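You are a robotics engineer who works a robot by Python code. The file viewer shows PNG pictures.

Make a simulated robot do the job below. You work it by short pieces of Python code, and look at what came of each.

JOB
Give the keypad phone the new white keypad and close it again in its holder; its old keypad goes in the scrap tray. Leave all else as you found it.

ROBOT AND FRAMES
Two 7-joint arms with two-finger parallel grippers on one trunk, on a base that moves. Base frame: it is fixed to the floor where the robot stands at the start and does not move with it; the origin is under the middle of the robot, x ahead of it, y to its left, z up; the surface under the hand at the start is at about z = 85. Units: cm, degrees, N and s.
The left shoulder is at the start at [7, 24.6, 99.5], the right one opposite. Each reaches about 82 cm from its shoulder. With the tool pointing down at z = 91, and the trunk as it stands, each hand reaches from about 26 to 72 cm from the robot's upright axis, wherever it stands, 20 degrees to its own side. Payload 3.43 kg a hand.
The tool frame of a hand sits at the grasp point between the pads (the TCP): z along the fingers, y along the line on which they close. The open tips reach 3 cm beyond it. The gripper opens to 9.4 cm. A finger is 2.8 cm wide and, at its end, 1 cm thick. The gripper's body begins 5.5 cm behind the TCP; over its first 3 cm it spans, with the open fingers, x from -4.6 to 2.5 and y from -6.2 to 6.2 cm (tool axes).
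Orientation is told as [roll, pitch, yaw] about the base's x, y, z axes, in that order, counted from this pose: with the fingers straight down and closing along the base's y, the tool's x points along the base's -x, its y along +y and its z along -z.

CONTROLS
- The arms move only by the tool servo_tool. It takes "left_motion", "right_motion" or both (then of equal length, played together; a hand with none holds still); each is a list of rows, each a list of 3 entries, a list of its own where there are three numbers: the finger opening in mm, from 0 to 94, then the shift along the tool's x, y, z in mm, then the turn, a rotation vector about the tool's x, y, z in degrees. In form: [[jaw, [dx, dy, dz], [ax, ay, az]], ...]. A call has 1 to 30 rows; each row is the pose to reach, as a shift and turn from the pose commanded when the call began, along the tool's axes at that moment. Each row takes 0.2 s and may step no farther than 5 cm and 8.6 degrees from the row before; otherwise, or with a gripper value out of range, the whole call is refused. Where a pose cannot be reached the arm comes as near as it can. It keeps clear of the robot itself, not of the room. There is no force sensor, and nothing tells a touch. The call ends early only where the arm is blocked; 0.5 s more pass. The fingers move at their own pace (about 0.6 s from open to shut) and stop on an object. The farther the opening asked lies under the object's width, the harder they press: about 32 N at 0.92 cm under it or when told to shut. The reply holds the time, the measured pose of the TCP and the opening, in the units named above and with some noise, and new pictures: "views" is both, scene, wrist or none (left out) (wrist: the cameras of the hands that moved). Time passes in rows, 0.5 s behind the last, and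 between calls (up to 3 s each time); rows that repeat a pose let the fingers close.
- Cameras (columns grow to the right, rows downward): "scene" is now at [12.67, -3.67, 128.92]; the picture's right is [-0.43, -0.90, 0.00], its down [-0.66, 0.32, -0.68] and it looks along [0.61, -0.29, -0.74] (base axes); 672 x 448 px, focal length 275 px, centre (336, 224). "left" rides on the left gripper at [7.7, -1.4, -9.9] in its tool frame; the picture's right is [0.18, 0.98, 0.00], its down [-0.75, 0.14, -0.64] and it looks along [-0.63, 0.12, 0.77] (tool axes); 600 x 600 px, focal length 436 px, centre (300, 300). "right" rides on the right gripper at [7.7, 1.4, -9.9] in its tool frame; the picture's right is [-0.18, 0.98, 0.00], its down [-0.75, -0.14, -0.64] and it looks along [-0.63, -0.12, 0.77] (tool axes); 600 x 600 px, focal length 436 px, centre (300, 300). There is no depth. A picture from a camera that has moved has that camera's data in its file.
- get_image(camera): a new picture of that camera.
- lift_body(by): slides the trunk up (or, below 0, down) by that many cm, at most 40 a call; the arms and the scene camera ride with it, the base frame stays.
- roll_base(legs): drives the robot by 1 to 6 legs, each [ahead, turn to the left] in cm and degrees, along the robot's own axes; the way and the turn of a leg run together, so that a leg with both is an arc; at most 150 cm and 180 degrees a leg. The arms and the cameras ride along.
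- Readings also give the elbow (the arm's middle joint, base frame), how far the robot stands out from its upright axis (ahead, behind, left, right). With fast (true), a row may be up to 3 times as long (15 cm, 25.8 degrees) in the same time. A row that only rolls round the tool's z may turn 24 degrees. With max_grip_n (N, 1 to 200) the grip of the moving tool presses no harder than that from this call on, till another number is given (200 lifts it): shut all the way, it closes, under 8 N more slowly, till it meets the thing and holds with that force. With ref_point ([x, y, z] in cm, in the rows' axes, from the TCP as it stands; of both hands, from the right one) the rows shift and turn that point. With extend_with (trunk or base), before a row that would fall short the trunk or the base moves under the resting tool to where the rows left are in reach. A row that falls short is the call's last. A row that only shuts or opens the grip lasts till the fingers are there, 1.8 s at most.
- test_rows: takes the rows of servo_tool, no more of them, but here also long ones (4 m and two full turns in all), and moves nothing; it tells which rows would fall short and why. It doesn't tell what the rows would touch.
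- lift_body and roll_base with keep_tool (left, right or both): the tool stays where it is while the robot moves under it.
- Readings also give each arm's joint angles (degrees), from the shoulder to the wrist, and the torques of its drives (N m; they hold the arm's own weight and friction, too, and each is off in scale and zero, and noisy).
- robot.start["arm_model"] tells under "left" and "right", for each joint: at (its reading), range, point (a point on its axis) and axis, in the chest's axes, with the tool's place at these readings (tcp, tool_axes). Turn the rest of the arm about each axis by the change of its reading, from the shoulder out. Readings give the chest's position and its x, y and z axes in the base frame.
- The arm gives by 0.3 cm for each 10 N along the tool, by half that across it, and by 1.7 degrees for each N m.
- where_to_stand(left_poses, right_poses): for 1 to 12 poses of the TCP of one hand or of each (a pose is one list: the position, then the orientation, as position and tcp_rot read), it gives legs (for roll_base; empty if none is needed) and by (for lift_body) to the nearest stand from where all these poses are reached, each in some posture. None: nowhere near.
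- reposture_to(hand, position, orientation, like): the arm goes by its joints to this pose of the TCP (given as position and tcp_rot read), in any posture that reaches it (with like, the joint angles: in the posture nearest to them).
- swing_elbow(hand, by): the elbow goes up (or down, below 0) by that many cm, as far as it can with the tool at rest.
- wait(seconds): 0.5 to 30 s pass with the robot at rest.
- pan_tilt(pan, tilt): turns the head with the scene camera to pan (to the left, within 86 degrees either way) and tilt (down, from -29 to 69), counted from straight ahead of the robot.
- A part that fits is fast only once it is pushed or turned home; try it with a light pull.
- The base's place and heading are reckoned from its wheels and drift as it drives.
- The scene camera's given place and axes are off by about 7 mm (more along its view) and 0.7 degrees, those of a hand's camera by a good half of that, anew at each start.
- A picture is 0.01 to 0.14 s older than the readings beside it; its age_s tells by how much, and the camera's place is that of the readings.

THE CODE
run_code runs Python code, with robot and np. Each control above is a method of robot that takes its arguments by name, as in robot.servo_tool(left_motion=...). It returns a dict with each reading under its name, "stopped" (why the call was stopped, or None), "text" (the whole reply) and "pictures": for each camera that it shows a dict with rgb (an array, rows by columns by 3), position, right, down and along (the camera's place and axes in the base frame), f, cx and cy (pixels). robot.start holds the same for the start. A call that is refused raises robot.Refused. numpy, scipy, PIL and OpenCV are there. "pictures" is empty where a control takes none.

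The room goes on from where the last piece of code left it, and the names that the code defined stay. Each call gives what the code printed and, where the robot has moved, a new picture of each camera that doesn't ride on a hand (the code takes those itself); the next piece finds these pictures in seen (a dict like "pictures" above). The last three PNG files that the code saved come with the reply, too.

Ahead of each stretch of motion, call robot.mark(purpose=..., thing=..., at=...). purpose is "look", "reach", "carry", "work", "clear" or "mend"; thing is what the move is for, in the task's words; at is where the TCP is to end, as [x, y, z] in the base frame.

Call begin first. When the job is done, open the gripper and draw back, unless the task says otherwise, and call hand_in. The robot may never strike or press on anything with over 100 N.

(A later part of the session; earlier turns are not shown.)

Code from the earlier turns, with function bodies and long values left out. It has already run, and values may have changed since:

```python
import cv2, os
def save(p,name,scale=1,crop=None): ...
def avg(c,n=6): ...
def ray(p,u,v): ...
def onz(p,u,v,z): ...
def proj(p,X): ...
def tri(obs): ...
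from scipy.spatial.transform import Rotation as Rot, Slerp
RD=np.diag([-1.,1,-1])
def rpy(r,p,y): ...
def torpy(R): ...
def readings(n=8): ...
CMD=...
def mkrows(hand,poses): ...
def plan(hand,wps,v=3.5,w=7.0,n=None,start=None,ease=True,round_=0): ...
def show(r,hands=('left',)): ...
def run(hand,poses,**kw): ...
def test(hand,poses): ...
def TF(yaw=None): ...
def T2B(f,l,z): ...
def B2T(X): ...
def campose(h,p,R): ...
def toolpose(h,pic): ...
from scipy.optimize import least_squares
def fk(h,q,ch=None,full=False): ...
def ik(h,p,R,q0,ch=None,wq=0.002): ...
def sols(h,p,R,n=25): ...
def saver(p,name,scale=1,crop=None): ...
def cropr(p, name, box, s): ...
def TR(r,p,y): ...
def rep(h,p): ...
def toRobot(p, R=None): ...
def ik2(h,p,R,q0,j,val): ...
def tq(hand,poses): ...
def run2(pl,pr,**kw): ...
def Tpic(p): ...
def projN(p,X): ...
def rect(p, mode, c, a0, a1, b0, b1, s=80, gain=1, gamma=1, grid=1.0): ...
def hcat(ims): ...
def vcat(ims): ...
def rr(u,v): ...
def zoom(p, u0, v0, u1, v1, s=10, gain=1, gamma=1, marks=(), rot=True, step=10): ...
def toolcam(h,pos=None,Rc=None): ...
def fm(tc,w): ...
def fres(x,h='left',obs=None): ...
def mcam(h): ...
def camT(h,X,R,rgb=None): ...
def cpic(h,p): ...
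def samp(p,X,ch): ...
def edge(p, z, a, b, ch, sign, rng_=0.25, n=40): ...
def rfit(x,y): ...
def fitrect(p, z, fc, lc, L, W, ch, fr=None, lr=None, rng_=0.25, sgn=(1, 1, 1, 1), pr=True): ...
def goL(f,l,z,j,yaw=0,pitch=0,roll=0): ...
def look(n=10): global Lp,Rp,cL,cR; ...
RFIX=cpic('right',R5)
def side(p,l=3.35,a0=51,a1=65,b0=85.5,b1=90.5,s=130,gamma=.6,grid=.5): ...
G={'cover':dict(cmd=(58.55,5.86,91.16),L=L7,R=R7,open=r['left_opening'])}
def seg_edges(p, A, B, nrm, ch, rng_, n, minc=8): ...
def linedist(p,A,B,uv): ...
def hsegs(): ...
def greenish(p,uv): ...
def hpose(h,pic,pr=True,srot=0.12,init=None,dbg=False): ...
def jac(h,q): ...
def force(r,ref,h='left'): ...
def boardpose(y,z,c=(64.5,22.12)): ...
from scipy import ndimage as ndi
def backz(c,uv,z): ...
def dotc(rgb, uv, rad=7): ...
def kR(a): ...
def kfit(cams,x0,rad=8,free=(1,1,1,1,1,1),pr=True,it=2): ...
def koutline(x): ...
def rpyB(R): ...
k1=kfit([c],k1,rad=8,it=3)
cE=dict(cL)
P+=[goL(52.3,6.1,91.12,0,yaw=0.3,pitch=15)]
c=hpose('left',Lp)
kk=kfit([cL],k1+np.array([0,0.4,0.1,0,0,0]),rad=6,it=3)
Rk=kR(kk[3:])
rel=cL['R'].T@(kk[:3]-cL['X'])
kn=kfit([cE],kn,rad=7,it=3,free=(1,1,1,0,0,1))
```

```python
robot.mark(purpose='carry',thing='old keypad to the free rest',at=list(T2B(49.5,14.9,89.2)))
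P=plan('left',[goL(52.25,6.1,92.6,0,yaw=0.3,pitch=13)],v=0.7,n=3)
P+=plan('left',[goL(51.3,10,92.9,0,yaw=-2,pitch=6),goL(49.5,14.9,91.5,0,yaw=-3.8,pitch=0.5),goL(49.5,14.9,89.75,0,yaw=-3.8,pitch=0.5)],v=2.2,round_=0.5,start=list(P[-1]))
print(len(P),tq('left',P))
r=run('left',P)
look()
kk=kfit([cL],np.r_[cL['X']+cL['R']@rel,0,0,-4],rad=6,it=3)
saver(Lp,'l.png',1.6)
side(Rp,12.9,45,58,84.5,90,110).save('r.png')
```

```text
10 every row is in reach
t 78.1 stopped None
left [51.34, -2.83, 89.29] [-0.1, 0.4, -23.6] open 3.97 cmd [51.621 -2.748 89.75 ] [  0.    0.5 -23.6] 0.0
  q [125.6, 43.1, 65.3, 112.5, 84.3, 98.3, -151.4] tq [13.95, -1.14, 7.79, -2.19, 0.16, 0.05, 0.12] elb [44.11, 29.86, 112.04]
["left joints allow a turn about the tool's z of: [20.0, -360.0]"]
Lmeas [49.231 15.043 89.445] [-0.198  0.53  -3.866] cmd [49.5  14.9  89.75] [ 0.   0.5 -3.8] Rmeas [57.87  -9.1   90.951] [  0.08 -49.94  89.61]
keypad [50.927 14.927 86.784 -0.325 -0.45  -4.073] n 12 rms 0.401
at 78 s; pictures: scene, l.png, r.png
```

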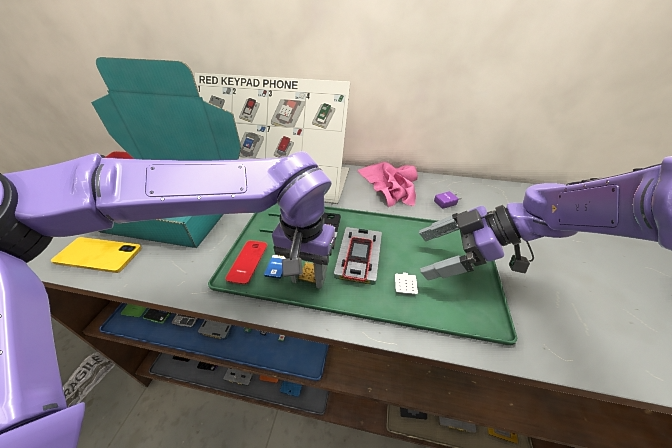

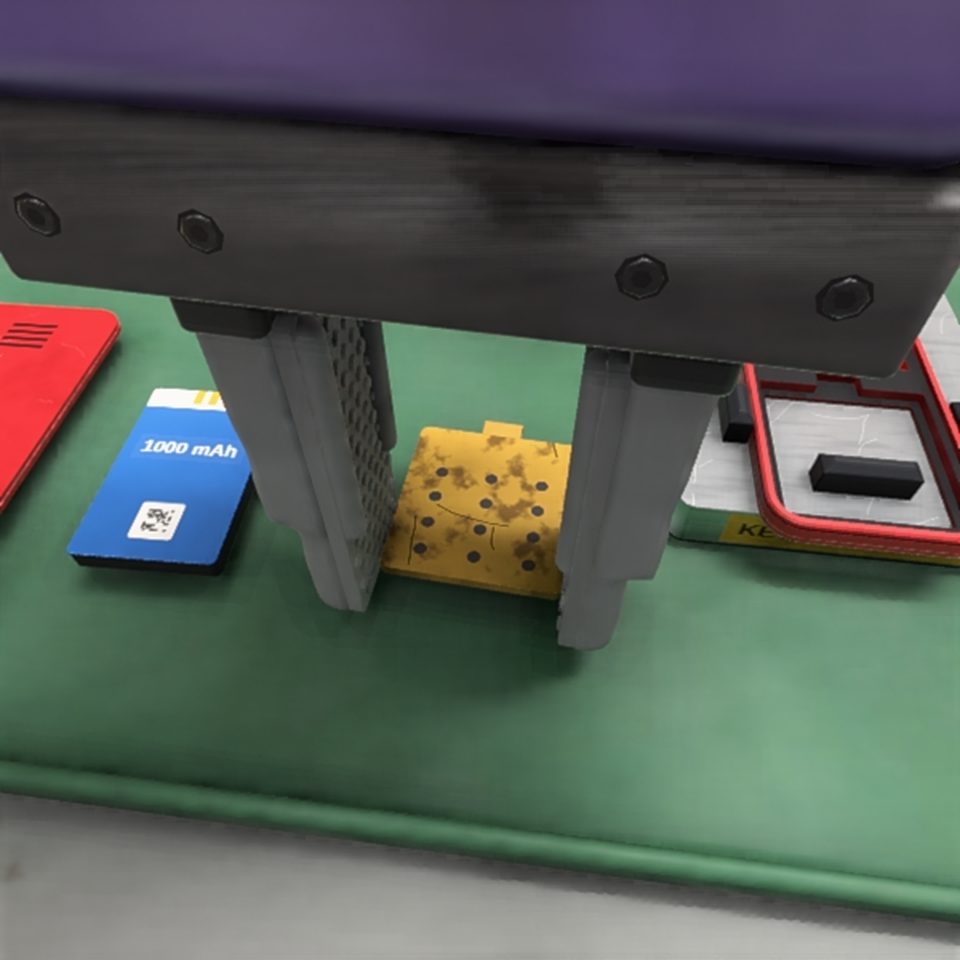

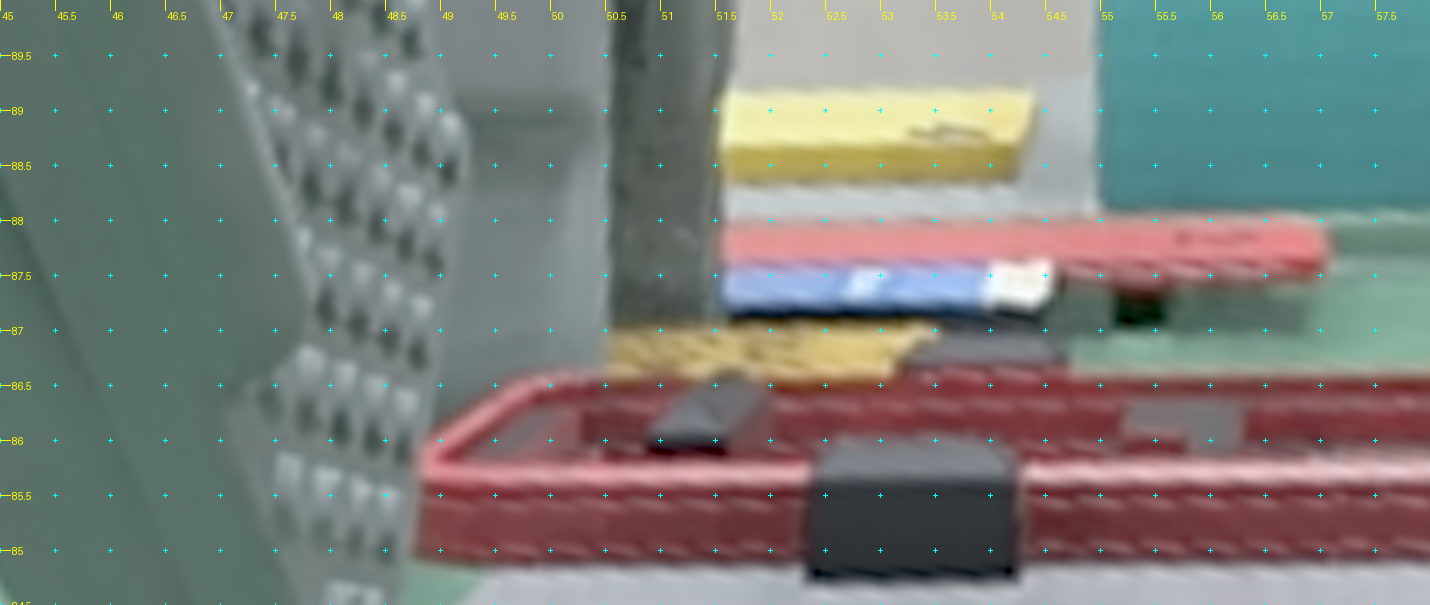

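```python
R_before=Rp; cR_before=dict(cR)
P=plan('left',[goL(49.65,14.85,89.42,0,yaw=-3.8,pitch=0.5)],v=0.25,n=2)
r=run('left',P)
look(); G['old']=dict(rest=[x.copy() if hasattr(x,'copy') else x for x in CMD['left']],Lrest=Lp)
kk=kfit([cL],np.r_[cL['X']+cL['R']@rel,0,0,-4],rad=6,it=3)
robot.mark(purpose='clear',thing='old keypad',at=list(T2B(49.65,14.85,89.42)))
r=run('left',[goL(49.65,14.85,89.42,49,yaw=-3.8,pitch=0.5)])
look(); G['old']['Lopen']=Lp
kk2=kfit([cL],kk,rad=6,it=3); G['old']['k']=kk2; G['old']['X']=cL['X']
saver(Lp,'l.png',1.6)
PL=plan('left',[goL(49.7,14.8,91.8,49,yaw=-3.5,pitch=0.5),goL(49.9,11,93,49,yaw=-2),goL(50.3,0,93,49,yaw=2.5),goL(50.5,-3.8,92.2,49,yaw=3.7),goL(50.5,-3.8,90.5,49,yaw=3.7)],v=3,round_=0.5)
PR=plan('right',[(T2B(58,-14,91.2),CMD['right'][1],94)],v=1.2)
print(len(PL),len(PR),tq('left',PL),tq('right',PR))
```

```text
t 78.8 stopped None
left [51.62, -2.82, 89.1] [-0.1, 0.4, -23.6] open 3.97 cmd [51.745 -2.846 89.42 ] [  0.    0.5 -23.6] 0.0
  q [125.3, 42.9, 65.1, 112.0, 84.3, 98.1, -151.7] tq [13.33, -0.63, 7.61, -2.25, 0.07, 0.05, 0.05] elb [44.37, 29.63, 111.99]
["left joints allow a turn about the tool's z of: [20.0, -360.0]"]
Lmeas [49.582 14.769 89.223] [-0.188  0.625 -3.819] cmd [49.65 14.85 89.42] [ 0.   0.5 -3.8] Rmeas [57.871 -9.1   90.951] [  0.086 -49.941  89.598]
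keypad [51.273 14.657 86.558 -0.311 -0.334 -4.025] n 12 rms 0.402
t 79.4 stopped None
left [51.64, -2.8, 89.08] [-0.1, 0.4, -23.6] open 4.94 cmd [51.745 -2.846 89.42 ] [  0.    0.5 -23.6] 49
  q [125.2, 42.9, 65.1, 112.0, 84.2, 98.0, -151.7] tq [13.55, -0.86, 7.72, -2.36, 0.14, 0.12, 0.06] elb [44.37, 29.63, 111.99]
["left joints allow a turn about the tool's z of: [20.0, -360.0]"]
Lmeas [49.594 14.794 89.194] [-0.194  0.619 -3.816] cmd [49.65 14.85 89.42] [ 0.   0.5 -3.8] Rmeas [57.871 -9.1   90.952] [  0.081 -49.945  89.603]
keypad [51.281 14.67  86.492 -0.148 -0.146 -4.025] n 12 rms 0.392
10 6 every row is in reach every row is in reach
at 79 s; pictures: scene, l.png
```

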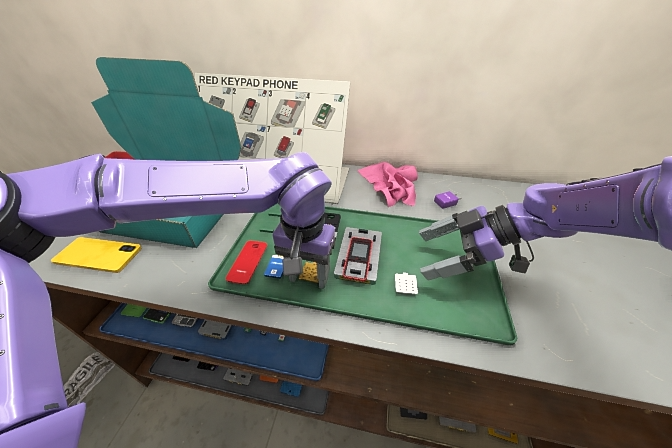

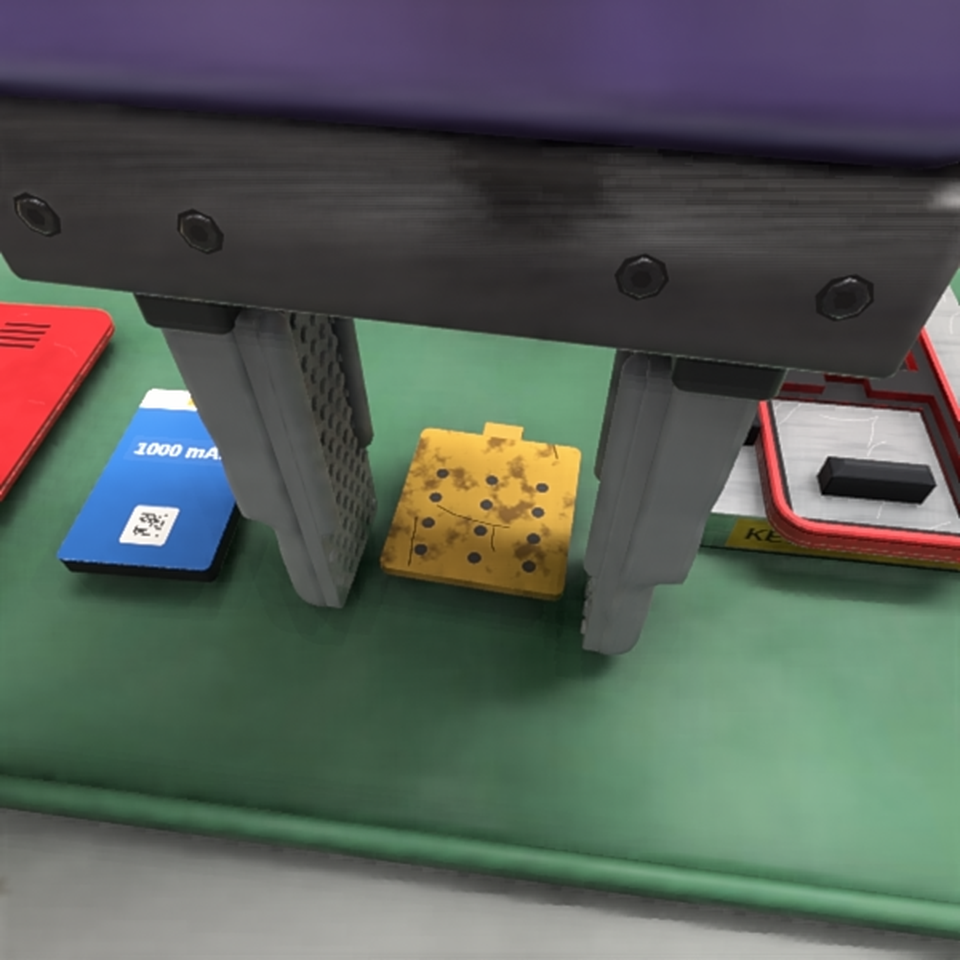

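```python
robot.mark(purpose='reach',thing='new white keypad',at=list(T2B(50.5,-3.8,89.4)))
PR=plan('right',[(T2B(58,-14,91.2),CMD['right'][1],94)],n=5)
r=run2(PL,PR)
look()
kn=kfit([cL],[52.0,-3.72,86.55,0,0,3.6],rad=7,it=3)
print('keypad in tool frame',cL['R'].T@(kn[:3]-cL['X']),'want',rel)
saver(Lp,'l.png',1.6); saver(Rp,'r.png',1.6)
```

```text
t 82.0 stopped None
left [46.07, -20.72, 90.1] [-0.3, 0.2, -16.4] open 4.94 cmd [ 46.227 -20.682  90.5  ] [  0.    0.  -16.1] 49.0
  q [118.7, 9.5, 74.1, 87.8, 89.5, 97.7, -133.9] tq [15.5, 3.5, 7.8, -2.66, 0.1, 0.04, 0.13] elb [44.78, 12.79, 112.7]
right [49.79, -32.65, 91.01] [0.1, -49.9, 69.9] open 9.42 cmd [ 49.829 -32.819  91.2  ] [  0.  -50.   70.2] 94.0
  q [145.6, -2.8, -8.9, 95.3, 86.4, -87.9, -101.5] tq [14.72, 0.3, -1.06, -6.11, 0.61, -0.11, 0.02] elb [20.78, -32.04, 121.62]
["left joints allow a turn about the tool's z of: [30.0, -300.0]", "right joints allow a turn about the tool's z of: [270.0, -70.0]"]
Lmeas [50.265 -3.902 90.345] [-0.308  0.212  3.429] cmd [50.5 -3.8 90.5] [0.  0.  3.7] Rmeas [ 58.116 -13.997  90.885] [ -0.    -49.91   89.767]
keypad [52.074 -3.858 86.473 -0.213 -0.25   3.7  ] n 12 rms 0.038
keypad in tool frame [-1.822 -0.044  3.865] want [-1.693  0.003  2.601]
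at 82 s; pictures: scene, l.png, r.png
```

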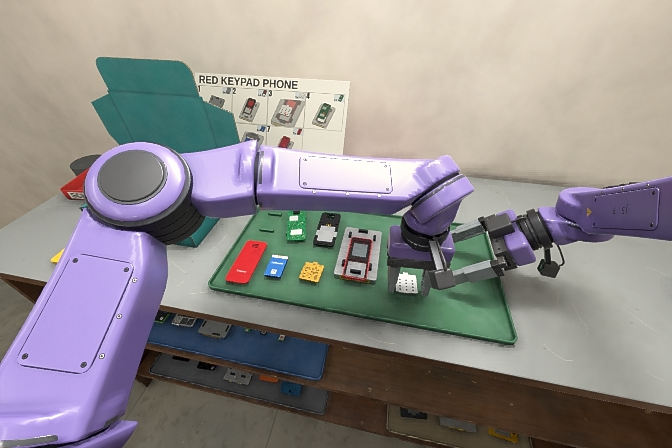

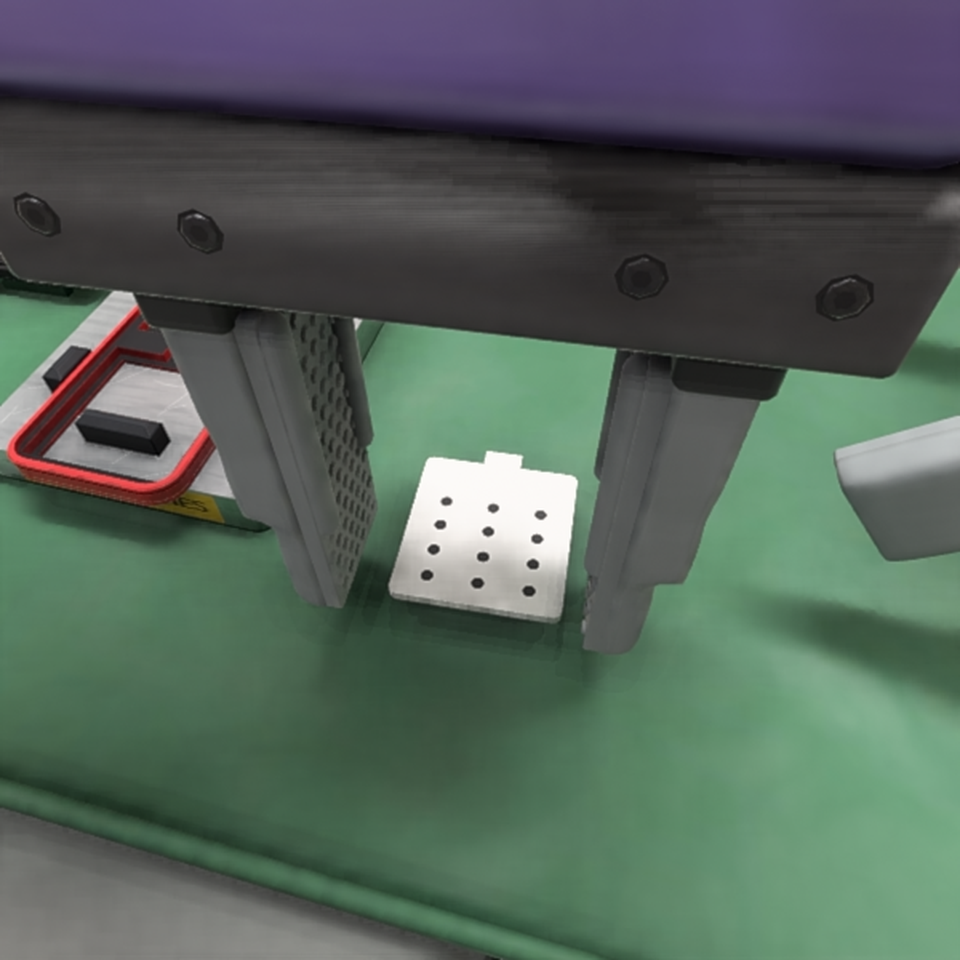

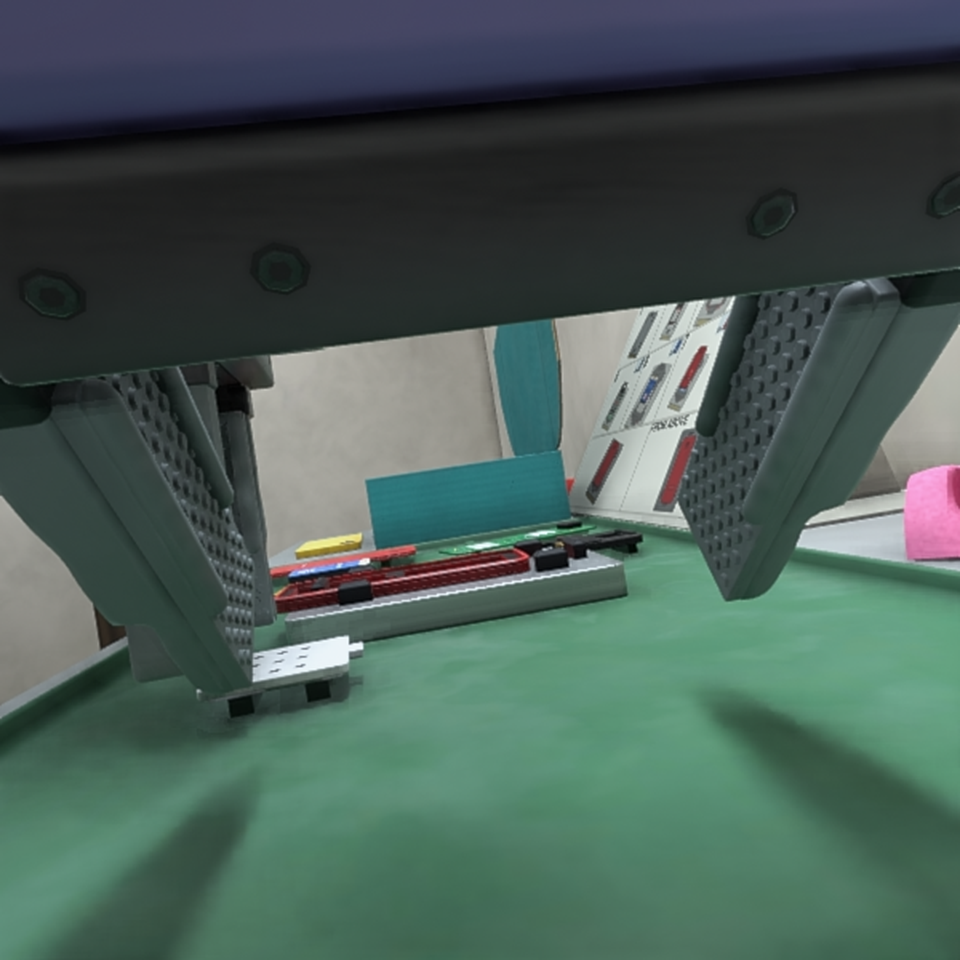

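```python
P=plan('left',[goL(50.55,-3.8,89.35,48,yaw=3.95)],v=0.55)
P+=[goL(50.55,-3.8,89.35,0,yaw=3.95)]
r=run('left',P,max_grip_n=12)
look()
kn=kfit([cL],kn,rad=7,it=3)
def krel(c,k):
    p=c['R'].T@(k[:3]-c['X']); e=Rot.from_matrix((c['R']@RD).T@kR(k[3:])).as_euler('xyz',degrees=True); print('in grip',p.round(3),e.round(2)); return p,e
relN,rotN=krel(cL,kn)
saver(Lp,'l.png',2.0,(100,100,500,420))
```

```text
t 84.6 stopped None
left [46.02, -20.56, 89.04] [-0.4, 0.2, -16.0] open 3.93 cmd [ 46.274 -20.699  89.35 ] [  0.     0.   -15.85] 0
  q [117.5, 9.8, 73.6, 88.7, 88.8, 96.3, -132.4] tq [15.5, 2.53, 7.55, -3.0, 0.11, 0.08, 0.06] elb [45.19, 12.92, 112.13]
["left joints allow a turn about the tool's z of: [40.0, -300.0]"]
Lmeas [50.548 -3.524 89.161] [-0.327  0.156  3.768] cmd [50.55 -3.8  89.35] [0.   0.   3.95] Rmeas [ 58.13  -14.003  90.875] [ -0.002 -49.913  89.762]
Traceback (most recent call last):
  File "code89", line 5, in <module>
    kn=kfit([cL],kn,rad=7,it=3)
  File "code81", line 15, in kfit
    s=least_squares(res,x[free],loss='soft_l1',f_scale=0.3); x[free]=s.x
  File "code81", line 14, in res
    return np.concatenate([projN(c,P[i])-uv for c,i,uv in obs])
           ~~~~~~~~~~~~~~^^^^^^^^^^^^^^^^^^^^^^^^^^^^^^^^^^^^^^
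ValueError: need at least one array to concatenate
at 85 s; pictures: scene
```

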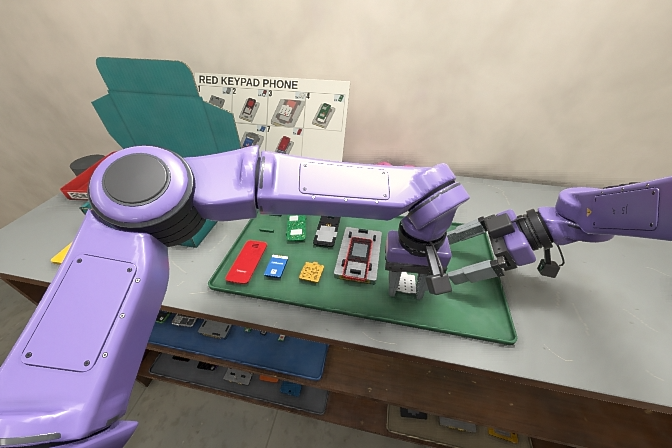

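```python
look()
def krel(c,k):
    p=c['R'].T@(k[:3]-c['X']); e=Rot.from_matrix((c['R']@RD).T@kR(k[3:])).as_euler('xyz',degrees=True); print('in grip',p.round(3),e.round(2)); return p,e
def kguess(c,rel_,rot_=(0,0,0)):
    return np.r_[c['X']+c['R']@np.array(rel_),Rot.from_matrix(c['R']@RD@kR(rot_)).as_euler('xyz',degrees=True)]
saver(Lp,'l.png',2.5,(100,100,500,420))
kn=kfit([cL],kguess(cL,(-1.8,0,2.7)),rad=7,it=3)
relN,rotN=krel(cL,kn)
```

```text
Lmeas [50.548 -3.524 89.161] [-0.327  0.156  3.768] cmd [50.55 -3.8  89.35] [0.   0.   3.95] Rmeas [ 58.13  -14.003  90.875] [ -0.002 -49.913  89.762]
keypad [52.277 -3.418 86.559  1.016  0.089  3.767] n 12 rms 0.056
in grip [-1.739  0.006  2.597] [ 1.34 -0.07 -0.  ]
at 85 s; pictures: l.png
```

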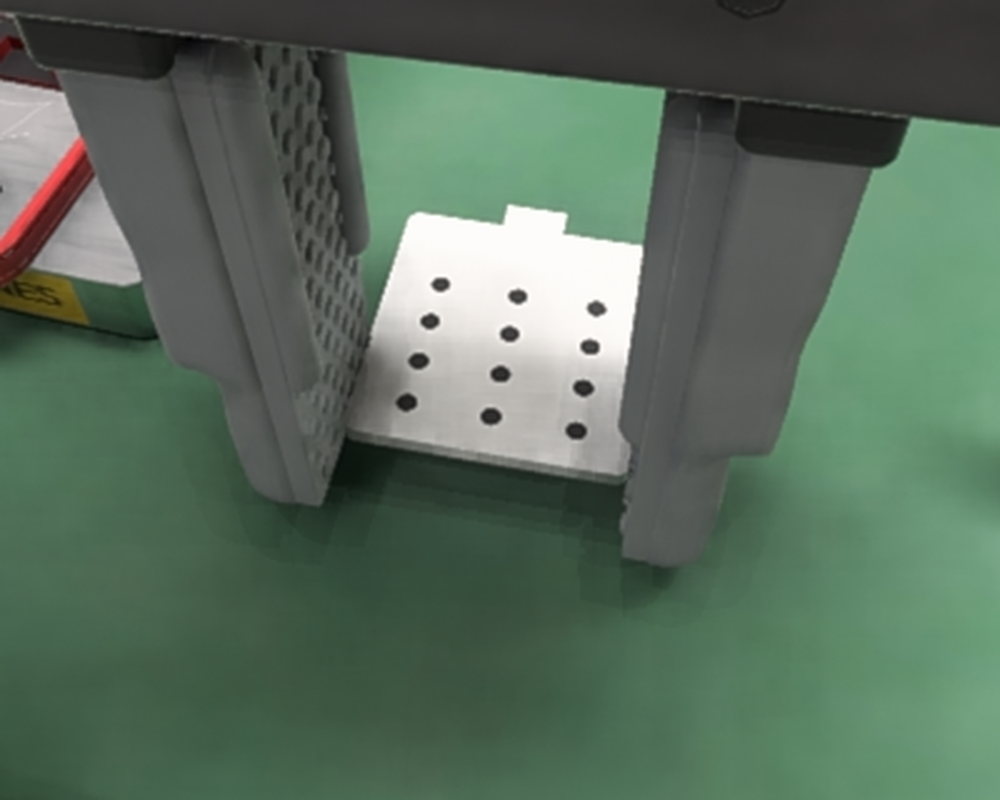

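```python
robot.mark(purpose='carry',thing='new white keypad into the front shell',at=list(T2B(52.25,6.1,91.1)))
P=plan('left',[goL(50.55,-3.8,90.6,0,yaw=3.95,pitch=1)],v=0.7,n=2)
P+=plan('left',[goL(50.7,-2.6,92.6,0,yaw=3,pitch=5),goL(51.4,4.0,93.2,0,yaw=0.5,pitch=13,roll=-1),goL(51.7,6.05,92.8,0,yaw=0,pitch=15.3,roll=-1.2),goL(51.7,6.05,91.75,0,yaw=0,pitch=15.3,roll=-1.2)],v=2.0,w=4,round_=0.5,start=list(P[-1]))
print(len(P),tq('left',P))
r=run('left',P)
look()
kn=kfit([cL],kguess(cL,relN,rotN),rad=7,it=3); relN,rotN=krel(cL,kn)
saver(Lp,'l.png',3.5,(160,130,440,420))
zoom(Rp,200,170,460,300,5,gamma=.7).save('r.png')
```

```text
10 every row is in reach
t 87.1 stopped None
left [50.57, -11.7, 91.29] [-1.5, 15.6, -20.0] open 3.93 cmd [ 50.693 -11.82   91.75 ] [ -1.2  15.3 -19.8] 0.0
  q [118.6, 22.4, 69.8, 87.0, 95.0, 110.5, -157.8] tq [16.14, 1.29, 7.59, -2.31, 0.3, 0.25, 0.11] elb [46.75, 19.08, 111.78]
["left joints allow a turn about the tool's z of: [10.0, -360.0]"]
Lmeas [51.646  6.188 91.487] [-1.534 15.536 -0.215] cmd [51.7   6.05 91.75] [-1.2 15.3 -0. ] Rmeas [ 58.141 -14.     90.865] [  0.006 -49.912  89.749]
keypad [52.631  6.121 88.513 -0.09  15.455 -0.136] n 12 rms 0.036
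in grip [-1.745  0.007  2.602] [ 1.42 -0.08  0.07]
at 87 s; pictures: scene, l.png, r.png
```

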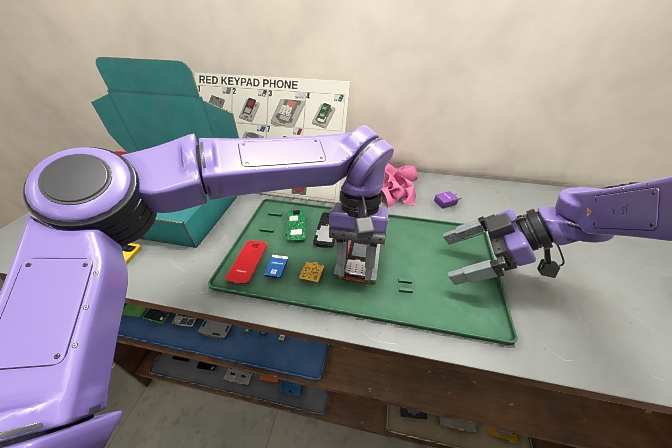

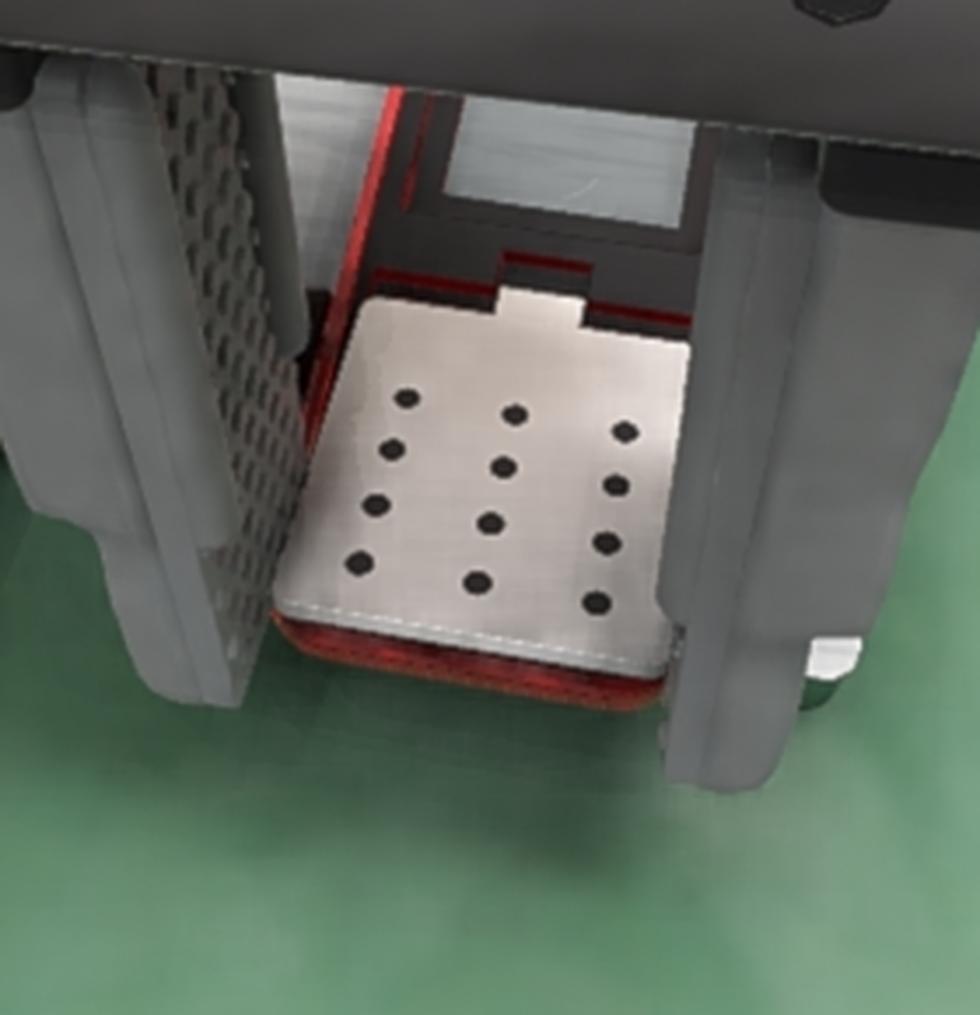

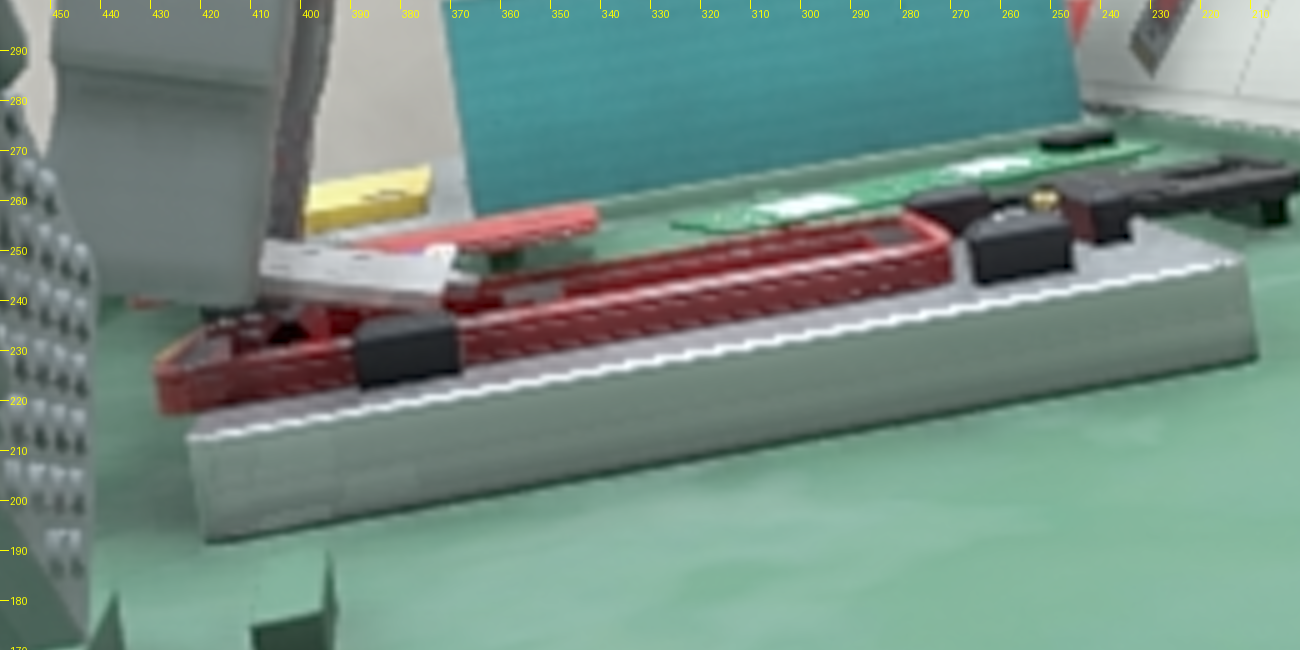

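```python
look(20)
# re-calibrate the side camera by image alignment on the shell's wall / holder edge
RFIX_old=dict(RFIX)
print({k:v for k,v in RFIX.items() if k!='rgb'})
dX=cR['X']-cR_before['X']; dR=cR['R']@cR_before['R'].T
def mvcam(c,dR,X0,X1):
    q=dict(c); q['position']=X1+dR@(np.array(c['position'])-X0)
    for k in ('right','down','along'): q[k]=dR@np.array(c[k])
    return q
RN=mvcam(RFIX_old,dR,cR_before['X'],cR['X'])
def samp(c,rgb,X):
    uv=projN(c,X)-0.5
    return np.stack([ndi.map_coordinates(rgb[...,k],[uv[...,1],uv[...,0]],order=1) for k in range(3)],-1)
def gridp(l,f0,f1,z0,z1,s=0.05):
    ff,zz=np.meshgrid(np.arange(f0,f1,s),np.arange(z0,z1,s)); return np.stack([ff,np.full_like(ff,l),zz],-1).reshape(-1,3)
Xs=np.r_[gridp(2.8,53.1,55.1,86.7,87.3),gridp(2.8,61.4,63.4,86.7,87.3),gridp(1.75,52,65,86.3,86.65)]
A=samp(RFIX_old,cv2.GaussianBlur(R_before['rgb'],(0,0),1.1),Xs); Bimg=cv2.GaussianBlur(Rp['rgb'],(0,0),0.95)
def mk(x): return mvcam(RN,Rot.from_rotvec(np.radians(x[3:6])).as_matrix(),RN['position'],RN['position']+x[:3])
s=least_squares(lambda x:np.r_[((samp(mk(x),Bimg,Xs)*x[6]-A)/30).ravel(),x[:3]/0.03,x[3:6]/0.02],np.r_[np.zeros(6),1],loss='soft_l1',diff_step=None,x_scale=[.1]*7)
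print(s.x.round(3))
RFIX=mk(s.x)
q=dict(RFIX_old); q['rgb']=R_before['rgb']
vcat([rect(q,'side',3.35,49,66,85.5,89.5,85,gamma=.6,grid=.5),side(Rp,3.35,49,66,85.5,89.5,85),side(Rp,3.7,50.5,57.5,86.3,89,206)]).save('r.png')
kn=kfit([cL],kguess(cL,relN,rotN),rad=7,it=3)
hcat([rect(cL,'top',87.23,3.5,8.7,53.5,58.5,150,gamma=.6,grid=.5),rect(cE,'top',87.3,3.5,8.7,53.5,58.5,150,gamma=.6,grid=.5)]).save('c.png')
print(koutline(kn).round(3))
```

```text
Lmeas [51.646  6.188 91.487] [-1.534 15.536 -0.215] cmd [51.7   6.05 91.75] [-1.2 15.3 -0. ] Rmeas [ 58.141 -14.     90.865] [  0.006 -49.912  89.749]
{'position': array([ 56.402, -21.633,  91.46 ]), 'right': array([-0.982,  0.122,  0.142]), 'down': array([ 0.142, -0.007,  0.99 ]), 'along': array([ 0.121,  0.993, -0.011]), 'f': 436.3, 'cx': 300, 'cy': 300, 'X': array([57.863, -9.107, 90.974]), 'R': array([[-0.004, -1.   ,  0.003],
       [-0.644,  0.005,  0.765],
       [-0.765,  0.001, -0.644]])}
[-0.176  0.02  -0.056 -0.021  0.052  0.003  1.045]
keypad [52.631  6.121 88.513 -0.087 15.457 -0.134] n 12 rms 0.035
[[50.603  4.126 89.076]
 [54.651  4.116 87.957]
 [54.654  5.616 87.954]
 [55.136  5.615 87.821]
 [55.138  6.615 87.82 ]
 [54.656  6.616 87.953]
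 [54.659  8.116 87.951]
 [50.611  8.126 89.07 ]
 [50.603  4.126 89.076]]
at 87 s; pictures: r.png, c.png
```

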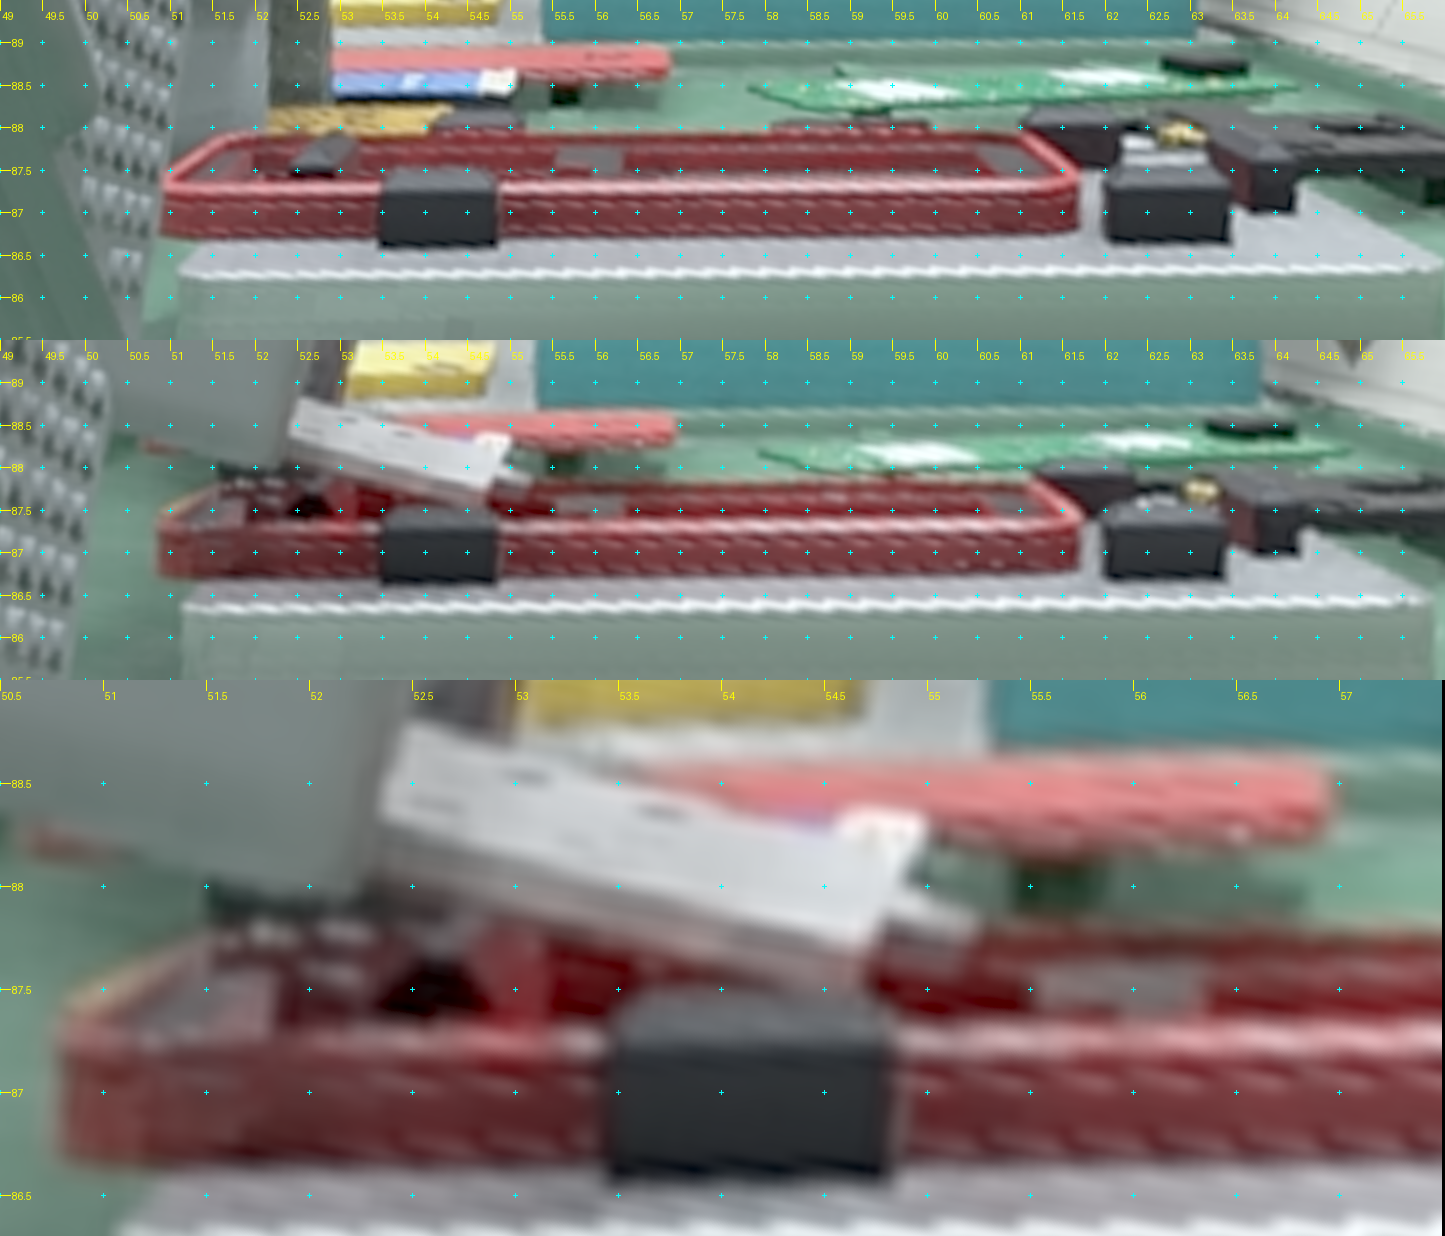

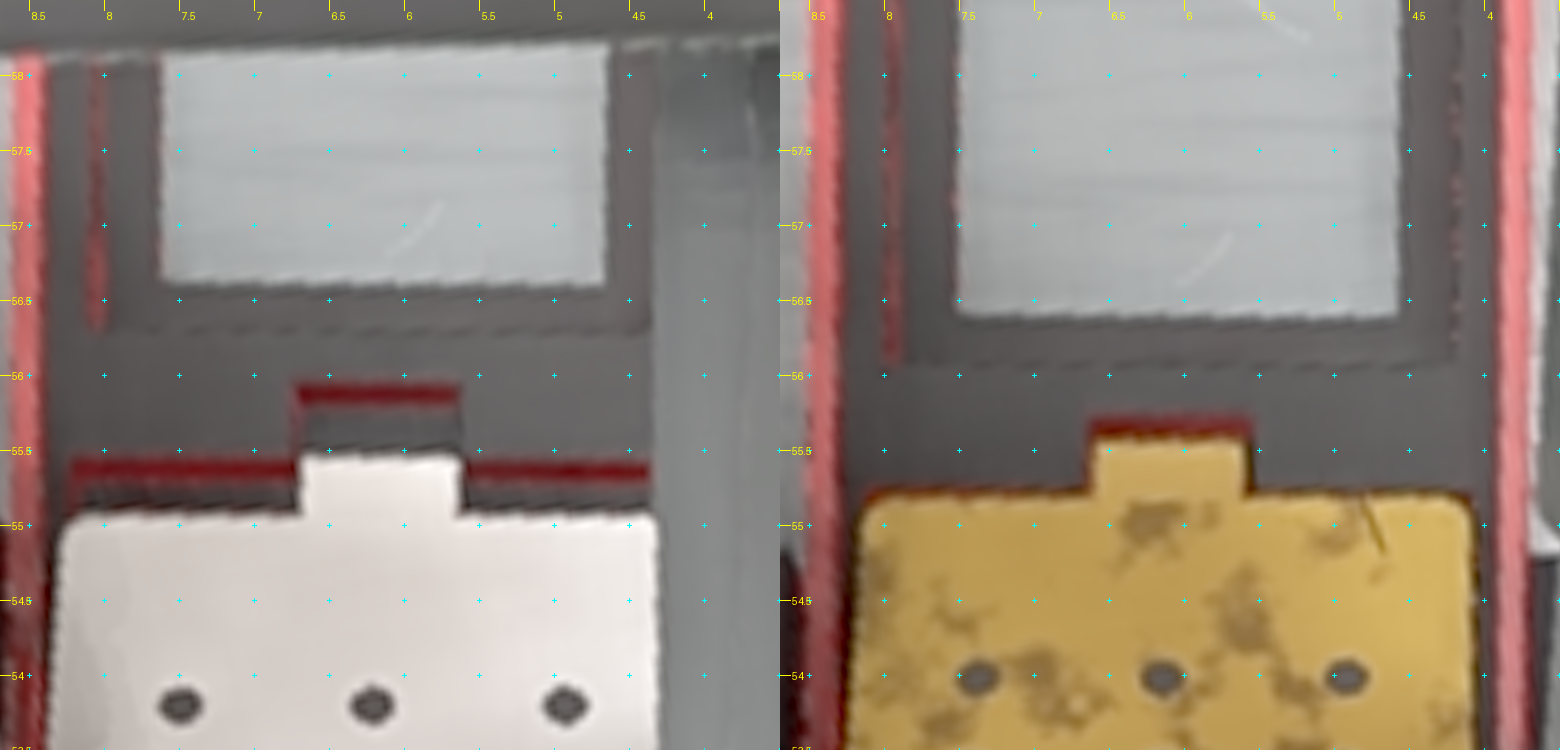

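```python
def prof(c,z,f0,f1,l0,l1,ax,ch,s=0.01):
    ff,ll=np.meshgrid(np.arange(f0,f1,s),np.arange(l0,l1,s),indexing='ij')
    v=samp(c,c['rgb'],np.stack([ff,ll,np.full_like(ff,z)],-1))@np.array(ch,float)
    return (ff[:,0],v.mean(1)) if ax=='f' else (ll[0],v.mean(0))
def cross(x,v,sg):
    d=ndi.gaussian_filter1d(v,2,order=1)*sg; i=np.argmax(d); w=np.clip(d-0.4*d[i],0,None)*(abs(x-x[i])<0.08); return (w*x).sum()/w.sum()
red=(1,-1,0)
z=87.30
print('notch l',cross(*prof(cL,z,55.81,55.87,5.4,5.9,'l',red),1),cross(*prof(cL,z,55.81,55.87,6.45,6.95,'l',red),-1))
print('notch far',cross(*prof(cL,z,55.8,56.1,5.8,6.5,'f',red),-1))
print('pocket far',cross(*prof(cL,z,55.3,55.6,7.2,8.0,'f',red),-1),cross(*prof(cL,z,55.3,55.6,4.5,5.3,'f',red),-1))
print('pocket left',cross(*prof(cL,z,55.29,55.35,7.9,8.3,'l',red),-1))
def window(c,zw=87.0,f0=56.75,l0=6.17):
    g=(0,1,0)
    n1=cross(*prof(c,zw,f0-.4,f0+.4,l0+.4,l0+1.3,'f',g),1); n2=cross(*prof(c,zw,f0-.4,f0+.4,l0-1.3,l0-.4,'f',g),1)
    n=(n1+n2)/2
    a=cross(*prof(c,zw,n+.1,n+.9,l0+1.2,l0+1.8,'l',g),-1); b=cross(*prof(c,zw,n+.1,n+.9,l0-1.75,l0-1.2,'l',g),1)
    o=dict(near=n,l=(a+b)/2,W=a-b,yaw=-np.degrees((n1-n2)/1.7)); print({k:round(float(v),3) for k,v in o.items()}); return o
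W0=window(cL)
window(cE,87.0,56.6,6.1)
kE=kfit([cE],[53.2,6.12,87.9,0,15.4,0.4],rad=6,it=3)
```

```text
notch l 5.637702891801695 6.755052615531939
notch far 55.92031566751808
pocket far 55.42371867942894 55.39752280940521
pocket left 8.222018248856253
{'near': 56.754, 'l': 6.164, 'W': 2.992, 'yaw': -0.237}
{'near': 56.569, 'l': 6.075, 'W': 2.983, 'yaw': -0.378}
keypad [53.131  6.106 87.908  0.19  15.859  0.146] n 12 rms 0.15
at 87 s; pictures: none, as the robot has not moved
```

```python
samp3=samp
def samp(p,X,ch):
    uv=projN(p,X)-0.5
    return sum(ch[k]*ndi.map_coordinates(p['rgb'][...,k],[uv[...,1],uv[...,0]],order=1) for k in range(3))
def prof(c,z,f0,f1,l0,l1,ax,ch,s=0.01):
    ff,ll=np.meshgrid(np.arange(f0,f1,s),np.arange(l0,l1,s),indexing='ij')
    v=samp(c,np.stack([ff,ll,np.full_like(ff,z)],-1),ch)
    return (ff[:,0],v.mean(1)) if ax=='f' else (ll[0],v.mean(0))
def kerr(c):
    global kn,relN,rotN
    kn=kfit([c],kguess(c,relN,rotN),rad=7,it=3); relN,rotN=krel(c,kn)
    w=window(c); w=window(c,87.0,w['near'],w['l'])
    dz=(w['W']/2.992-1)*(c['position'][2]-87.0)
    w=window(c,87.0+dz,w['near'],w['l'])
    tab=(kR(kn[3:])@np.array([2.5,0,0])+kn[:3])
    print('dz',round(dz,3),'to go f %.3f  l(tab) %.3f  z %.3f  yaw %.2f'%(w['near']-3.47-kn[0],w['l']+0.02-tab[1],87.96+dz-kn[2],w['yaw']-kn[5]))
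P=plan('left',[goL(52.15,6.115,91.5,0,yaw=-0.1,pitch=15.3,roll=-1.2)],v=0.25,n=3)
r=run('left',P)
look(16); kerr(cL)
saver(Lp,'l.png',3.5,(160,130,440,420))
side(Rp,3.7,50.5,57.5,86.3,89,206).save('r.png')
```

```text
t 88.1 stopped None
left [51.02, -11.87, 91.21] [-1.5, 15.6, -20.1] open 3.93 cmd [ 51.138 -11.912  91.5  ] [ -1.2  15.3 -19.9] 0.0
  q [118.4, 22.1, 69.6, 86.1, 94.9, 110.6, -158.5] tq [17.04, 0.6, 7.55, -2.78, 0.38, 0.41, 0.04] elb [46.16, 19.0, 111.69]
["left joints allow a turn about the tool's z of: [10.0, -360.0]"]
Lmeas [51.924  6.274 91.283] [-1.548 15.471 -0.301] cmd [52.15   6.115 91.5  ] [-1.2 15.3 -0.1] Rmeas [ 58.136 -13.99   90.864] [  0.005 -49.907  89.756]
keypad [52.913  6.204 88.308 -0.09  15.389 -0.214] n 12 rms 0.037
in grip [-1.747  0.006  2.604] [ 1.44 -0.08  0.08]
{'near': 56.582, 'l': 6.148, 'W': 2.972, 'yaw': -0.389}
{'near': 56.582, 'l': 6.148, 'W': 2.972, 'yaw': -0.382}
{'near': 56.645, 'l': 6.156, 'W': 2.992, 'yaw': -0.376}
dz -0.105 to go f 0.262  l(tab) -0.018  z -0.453  yaw -0.16
at 88 s; pictures: scene, l.png, r.png
```

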